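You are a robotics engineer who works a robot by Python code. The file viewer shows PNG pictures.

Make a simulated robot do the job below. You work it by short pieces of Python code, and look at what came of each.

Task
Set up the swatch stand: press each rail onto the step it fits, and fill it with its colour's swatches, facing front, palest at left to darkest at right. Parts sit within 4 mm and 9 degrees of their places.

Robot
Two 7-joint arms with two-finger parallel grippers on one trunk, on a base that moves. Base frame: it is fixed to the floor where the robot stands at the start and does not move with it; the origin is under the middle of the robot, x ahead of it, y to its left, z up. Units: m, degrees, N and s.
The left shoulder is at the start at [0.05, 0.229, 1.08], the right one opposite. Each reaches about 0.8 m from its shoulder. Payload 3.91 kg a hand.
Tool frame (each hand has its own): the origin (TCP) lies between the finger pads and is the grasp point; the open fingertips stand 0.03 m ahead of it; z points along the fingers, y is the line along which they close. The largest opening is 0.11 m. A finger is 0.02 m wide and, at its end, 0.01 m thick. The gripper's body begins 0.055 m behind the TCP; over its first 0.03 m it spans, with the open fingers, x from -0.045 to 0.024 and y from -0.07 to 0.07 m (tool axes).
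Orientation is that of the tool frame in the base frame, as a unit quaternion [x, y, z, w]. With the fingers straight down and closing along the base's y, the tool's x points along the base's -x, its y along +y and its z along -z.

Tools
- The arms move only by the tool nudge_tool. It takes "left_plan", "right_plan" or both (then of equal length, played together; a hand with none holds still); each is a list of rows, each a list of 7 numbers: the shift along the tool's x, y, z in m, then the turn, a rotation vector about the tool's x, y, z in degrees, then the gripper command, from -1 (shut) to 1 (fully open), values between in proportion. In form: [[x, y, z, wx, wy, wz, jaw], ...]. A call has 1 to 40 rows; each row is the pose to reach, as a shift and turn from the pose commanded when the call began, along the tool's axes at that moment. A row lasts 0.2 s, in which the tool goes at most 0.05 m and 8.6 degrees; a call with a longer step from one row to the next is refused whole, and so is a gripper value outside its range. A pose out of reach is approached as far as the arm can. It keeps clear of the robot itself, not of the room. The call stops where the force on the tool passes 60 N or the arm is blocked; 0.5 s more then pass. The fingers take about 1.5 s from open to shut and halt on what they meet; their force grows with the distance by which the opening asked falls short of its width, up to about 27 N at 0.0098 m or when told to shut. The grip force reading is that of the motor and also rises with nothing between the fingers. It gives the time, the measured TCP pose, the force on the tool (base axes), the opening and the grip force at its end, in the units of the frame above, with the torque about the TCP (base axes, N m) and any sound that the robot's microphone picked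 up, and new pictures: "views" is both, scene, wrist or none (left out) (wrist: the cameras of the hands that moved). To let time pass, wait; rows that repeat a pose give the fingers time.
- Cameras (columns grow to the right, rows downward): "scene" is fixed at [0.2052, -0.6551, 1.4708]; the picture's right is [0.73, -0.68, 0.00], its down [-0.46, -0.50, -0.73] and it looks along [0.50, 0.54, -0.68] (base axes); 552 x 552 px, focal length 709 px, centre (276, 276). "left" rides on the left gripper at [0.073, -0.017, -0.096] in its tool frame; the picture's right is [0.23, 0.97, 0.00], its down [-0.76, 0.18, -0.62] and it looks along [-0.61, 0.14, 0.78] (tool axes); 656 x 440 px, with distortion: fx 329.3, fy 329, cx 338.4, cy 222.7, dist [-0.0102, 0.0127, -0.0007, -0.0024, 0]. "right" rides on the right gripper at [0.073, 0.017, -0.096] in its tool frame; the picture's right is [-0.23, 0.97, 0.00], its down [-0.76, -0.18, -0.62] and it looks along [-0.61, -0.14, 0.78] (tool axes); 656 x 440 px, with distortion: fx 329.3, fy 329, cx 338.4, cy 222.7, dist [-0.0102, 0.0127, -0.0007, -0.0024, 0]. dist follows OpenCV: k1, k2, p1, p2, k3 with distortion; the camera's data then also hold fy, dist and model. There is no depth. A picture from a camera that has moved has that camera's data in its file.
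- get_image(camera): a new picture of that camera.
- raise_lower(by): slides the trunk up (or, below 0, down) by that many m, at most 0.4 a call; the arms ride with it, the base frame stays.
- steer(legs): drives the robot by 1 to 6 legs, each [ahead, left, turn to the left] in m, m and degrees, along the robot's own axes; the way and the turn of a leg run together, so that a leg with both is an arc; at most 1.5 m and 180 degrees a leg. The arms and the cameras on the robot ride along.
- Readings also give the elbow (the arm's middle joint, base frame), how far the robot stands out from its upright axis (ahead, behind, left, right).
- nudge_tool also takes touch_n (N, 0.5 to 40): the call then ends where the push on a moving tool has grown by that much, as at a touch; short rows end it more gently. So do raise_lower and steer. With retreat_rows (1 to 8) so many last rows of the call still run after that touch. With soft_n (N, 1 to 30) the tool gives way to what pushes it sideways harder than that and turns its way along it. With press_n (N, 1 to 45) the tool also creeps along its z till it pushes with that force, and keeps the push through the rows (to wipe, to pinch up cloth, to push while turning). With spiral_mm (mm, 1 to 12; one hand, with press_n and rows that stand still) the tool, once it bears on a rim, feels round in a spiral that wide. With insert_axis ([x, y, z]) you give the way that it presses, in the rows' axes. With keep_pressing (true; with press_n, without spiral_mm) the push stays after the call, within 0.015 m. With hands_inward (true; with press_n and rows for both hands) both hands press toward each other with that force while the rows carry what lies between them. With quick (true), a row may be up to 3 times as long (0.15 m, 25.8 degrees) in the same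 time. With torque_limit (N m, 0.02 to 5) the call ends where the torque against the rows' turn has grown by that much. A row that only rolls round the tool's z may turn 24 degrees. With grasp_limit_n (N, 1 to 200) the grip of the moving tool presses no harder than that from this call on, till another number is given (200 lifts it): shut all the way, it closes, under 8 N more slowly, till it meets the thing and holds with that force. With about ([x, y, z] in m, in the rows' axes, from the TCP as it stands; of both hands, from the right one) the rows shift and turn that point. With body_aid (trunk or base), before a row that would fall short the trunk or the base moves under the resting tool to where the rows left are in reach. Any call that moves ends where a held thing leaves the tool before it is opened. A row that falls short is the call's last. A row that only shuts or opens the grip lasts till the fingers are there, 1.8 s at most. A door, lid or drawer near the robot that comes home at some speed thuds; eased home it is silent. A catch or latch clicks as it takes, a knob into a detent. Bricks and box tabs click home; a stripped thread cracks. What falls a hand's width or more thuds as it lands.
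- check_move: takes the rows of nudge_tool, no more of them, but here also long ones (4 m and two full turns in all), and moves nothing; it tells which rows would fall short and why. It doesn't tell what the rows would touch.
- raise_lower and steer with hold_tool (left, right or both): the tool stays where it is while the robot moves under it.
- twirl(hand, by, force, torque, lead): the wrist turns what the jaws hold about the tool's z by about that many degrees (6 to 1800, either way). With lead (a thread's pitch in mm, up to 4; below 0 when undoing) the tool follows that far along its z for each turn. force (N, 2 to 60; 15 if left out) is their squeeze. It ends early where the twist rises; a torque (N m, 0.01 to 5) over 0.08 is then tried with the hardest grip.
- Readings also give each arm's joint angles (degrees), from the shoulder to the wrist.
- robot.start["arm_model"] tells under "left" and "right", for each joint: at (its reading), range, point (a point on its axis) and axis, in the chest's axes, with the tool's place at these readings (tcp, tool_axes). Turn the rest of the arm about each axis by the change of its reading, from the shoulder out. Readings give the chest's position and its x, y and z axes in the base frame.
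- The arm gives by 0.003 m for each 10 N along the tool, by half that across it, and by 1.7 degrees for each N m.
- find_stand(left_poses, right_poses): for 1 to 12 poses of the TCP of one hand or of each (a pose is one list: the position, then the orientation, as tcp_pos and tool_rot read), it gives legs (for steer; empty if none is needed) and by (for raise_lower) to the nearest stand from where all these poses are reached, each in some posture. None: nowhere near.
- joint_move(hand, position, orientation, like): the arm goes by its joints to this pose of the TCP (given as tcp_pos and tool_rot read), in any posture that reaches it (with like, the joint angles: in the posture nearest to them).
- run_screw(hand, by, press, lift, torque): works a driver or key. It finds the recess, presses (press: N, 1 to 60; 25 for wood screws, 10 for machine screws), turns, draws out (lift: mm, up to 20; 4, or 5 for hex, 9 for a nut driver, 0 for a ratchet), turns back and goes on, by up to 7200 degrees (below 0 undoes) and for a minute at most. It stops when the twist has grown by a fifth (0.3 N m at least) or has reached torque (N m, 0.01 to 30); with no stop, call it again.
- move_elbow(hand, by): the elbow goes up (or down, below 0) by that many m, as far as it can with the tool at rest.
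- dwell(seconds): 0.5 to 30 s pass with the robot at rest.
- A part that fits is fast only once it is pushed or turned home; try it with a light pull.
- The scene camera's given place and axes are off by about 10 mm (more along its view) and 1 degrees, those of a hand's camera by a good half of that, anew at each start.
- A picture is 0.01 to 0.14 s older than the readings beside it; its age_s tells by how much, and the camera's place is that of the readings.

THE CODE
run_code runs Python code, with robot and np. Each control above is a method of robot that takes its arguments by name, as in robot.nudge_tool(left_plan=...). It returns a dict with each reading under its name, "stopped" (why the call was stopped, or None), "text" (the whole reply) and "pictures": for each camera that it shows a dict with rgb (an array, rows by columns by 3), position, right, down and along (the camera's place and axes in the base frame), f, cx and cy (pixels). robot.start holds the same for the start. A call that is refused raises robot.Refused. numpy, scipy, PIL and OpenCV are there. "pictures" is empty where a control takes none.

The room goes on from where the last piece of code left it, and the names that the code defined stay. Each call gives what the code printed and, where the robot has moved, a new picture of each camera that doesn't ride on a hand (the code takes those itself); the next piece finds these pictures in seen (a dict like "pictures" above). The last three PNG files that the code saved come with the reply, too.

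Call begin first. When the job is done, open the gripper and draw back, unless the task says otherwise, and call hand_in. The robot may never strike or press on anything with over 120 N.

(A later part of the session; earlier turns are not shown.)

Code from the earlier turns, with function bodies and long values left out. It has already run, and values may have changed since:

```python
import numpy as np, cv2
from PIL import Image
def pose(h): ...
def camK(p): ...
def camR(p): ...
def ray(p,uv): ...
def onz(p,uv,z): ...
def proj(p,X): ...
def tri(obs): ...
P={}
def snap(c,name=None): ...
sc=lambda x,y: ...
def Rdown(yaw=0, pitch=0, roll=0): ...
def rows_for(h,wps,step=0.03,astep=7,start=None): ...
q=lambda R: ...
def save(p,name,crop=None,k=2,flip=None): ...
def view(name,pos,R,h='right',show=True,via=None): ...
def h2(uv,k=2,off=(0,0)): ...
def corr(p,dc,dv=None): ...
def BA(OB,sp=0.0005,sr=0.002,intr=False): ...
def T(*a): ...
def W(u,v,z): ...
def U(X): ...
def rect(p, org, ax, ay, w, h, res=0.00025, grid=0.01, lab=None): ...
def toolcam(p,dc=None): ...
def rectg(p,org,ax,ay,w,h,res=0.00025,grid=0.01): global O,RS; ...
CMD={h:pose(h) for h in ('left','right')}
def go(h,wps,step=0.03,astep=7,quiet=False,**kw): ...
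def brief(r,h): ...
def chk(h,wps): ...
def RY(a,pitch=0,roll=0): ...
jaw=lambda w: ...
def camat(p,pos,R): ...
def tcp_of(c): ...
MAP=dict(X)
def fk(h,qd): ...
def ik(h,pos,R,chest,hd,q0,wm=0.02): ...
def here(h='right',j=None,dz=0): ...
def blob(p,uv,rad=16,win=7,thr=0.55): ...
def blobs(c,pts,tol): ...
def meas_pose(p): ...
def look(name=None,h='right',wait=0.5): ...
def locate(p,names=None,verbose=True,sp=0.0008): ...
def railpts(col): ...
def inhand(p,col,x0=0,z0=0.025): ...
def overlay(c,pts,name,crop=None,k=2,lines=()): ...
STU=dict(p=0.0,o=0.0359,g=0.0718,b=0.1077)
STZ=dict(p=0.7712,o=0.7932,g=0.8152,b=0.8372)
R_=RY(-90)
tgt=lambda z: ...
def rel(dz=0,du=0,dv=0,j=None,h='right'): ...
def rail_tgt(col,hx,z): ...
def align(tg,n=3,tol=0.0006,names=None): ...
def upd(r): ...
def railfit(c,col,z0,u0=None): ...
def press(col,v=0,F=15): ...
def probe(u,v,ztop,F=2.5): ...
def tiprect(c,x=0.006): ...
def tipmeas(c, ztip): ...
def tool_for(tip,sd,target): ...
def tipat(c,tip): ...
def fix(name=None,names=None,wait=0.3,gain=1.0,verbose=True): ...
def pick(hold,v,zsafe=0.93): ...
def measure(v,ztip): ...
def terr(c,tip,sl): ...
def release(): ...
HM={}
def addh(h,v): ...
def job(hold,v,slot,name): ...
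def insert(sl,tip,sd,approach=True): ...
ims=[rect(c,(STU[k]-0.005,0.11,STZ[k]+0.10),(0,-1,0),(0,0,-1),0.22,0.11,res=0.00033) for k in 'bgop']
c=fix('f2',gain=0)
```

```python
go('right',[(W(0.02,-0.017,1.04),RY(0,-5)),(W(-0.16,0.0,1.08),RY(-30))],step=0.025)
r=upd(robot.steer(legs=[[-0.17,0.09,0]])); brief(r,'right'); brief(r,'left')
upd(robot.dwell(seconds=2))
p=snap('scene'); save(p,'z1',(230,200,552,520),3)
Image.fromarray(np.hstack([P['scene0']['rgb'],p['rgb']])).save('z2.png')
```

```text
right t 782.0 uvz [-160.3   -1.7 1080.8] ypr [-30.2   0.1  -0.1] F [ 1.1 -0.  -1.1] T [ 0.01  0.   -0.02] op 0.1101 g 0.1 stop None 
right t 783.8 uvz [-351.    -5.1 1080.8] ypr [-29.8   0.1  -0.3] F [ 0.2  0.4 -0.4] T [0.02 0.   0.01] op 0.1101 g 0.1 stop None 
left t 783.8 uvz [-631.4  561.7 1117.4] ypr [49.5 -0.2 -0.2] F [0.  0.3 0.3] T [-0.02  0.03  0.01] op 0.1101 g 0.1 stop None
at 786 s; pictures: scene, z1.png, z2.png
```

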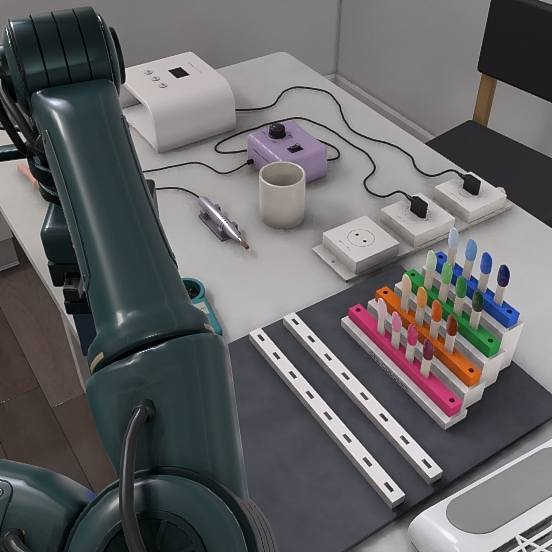

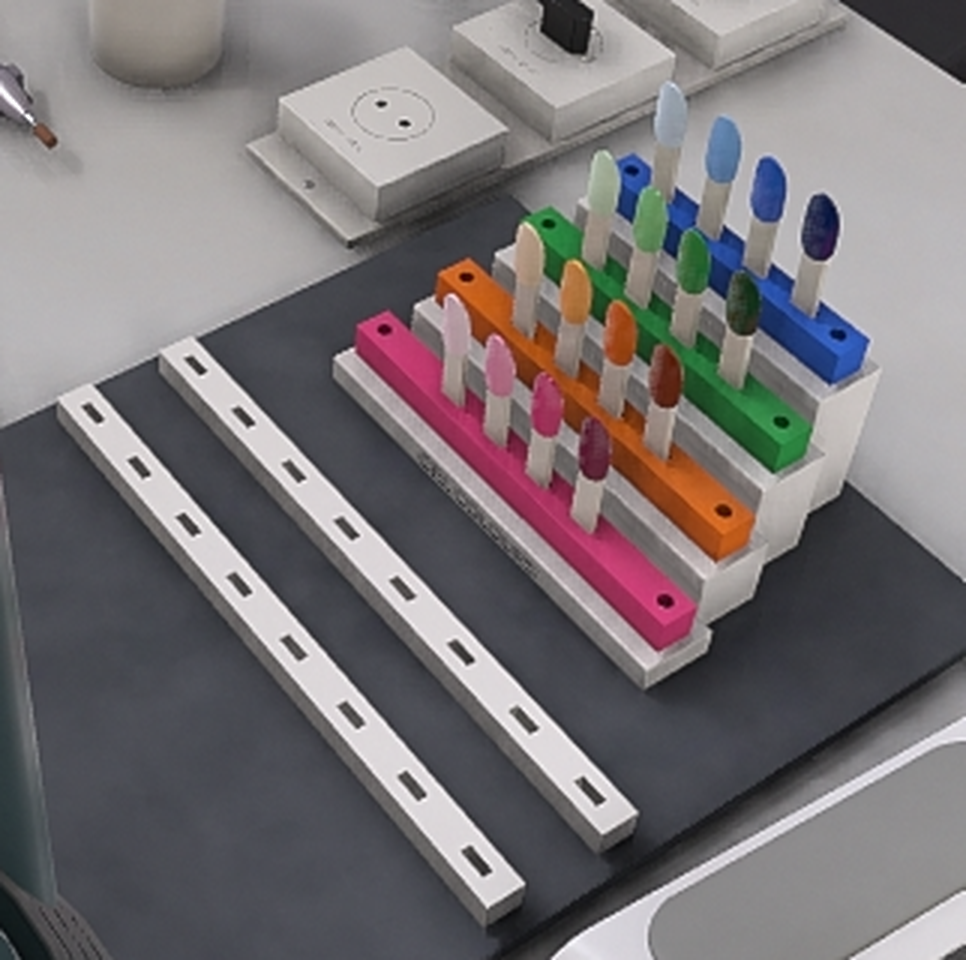

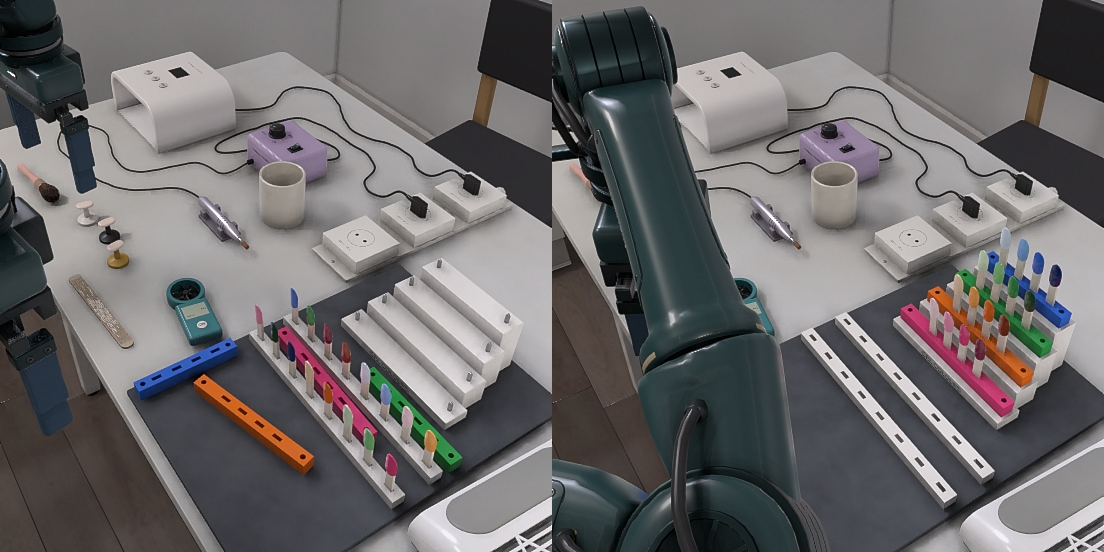

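Request:
hand_in()

```text
Handed in.
```

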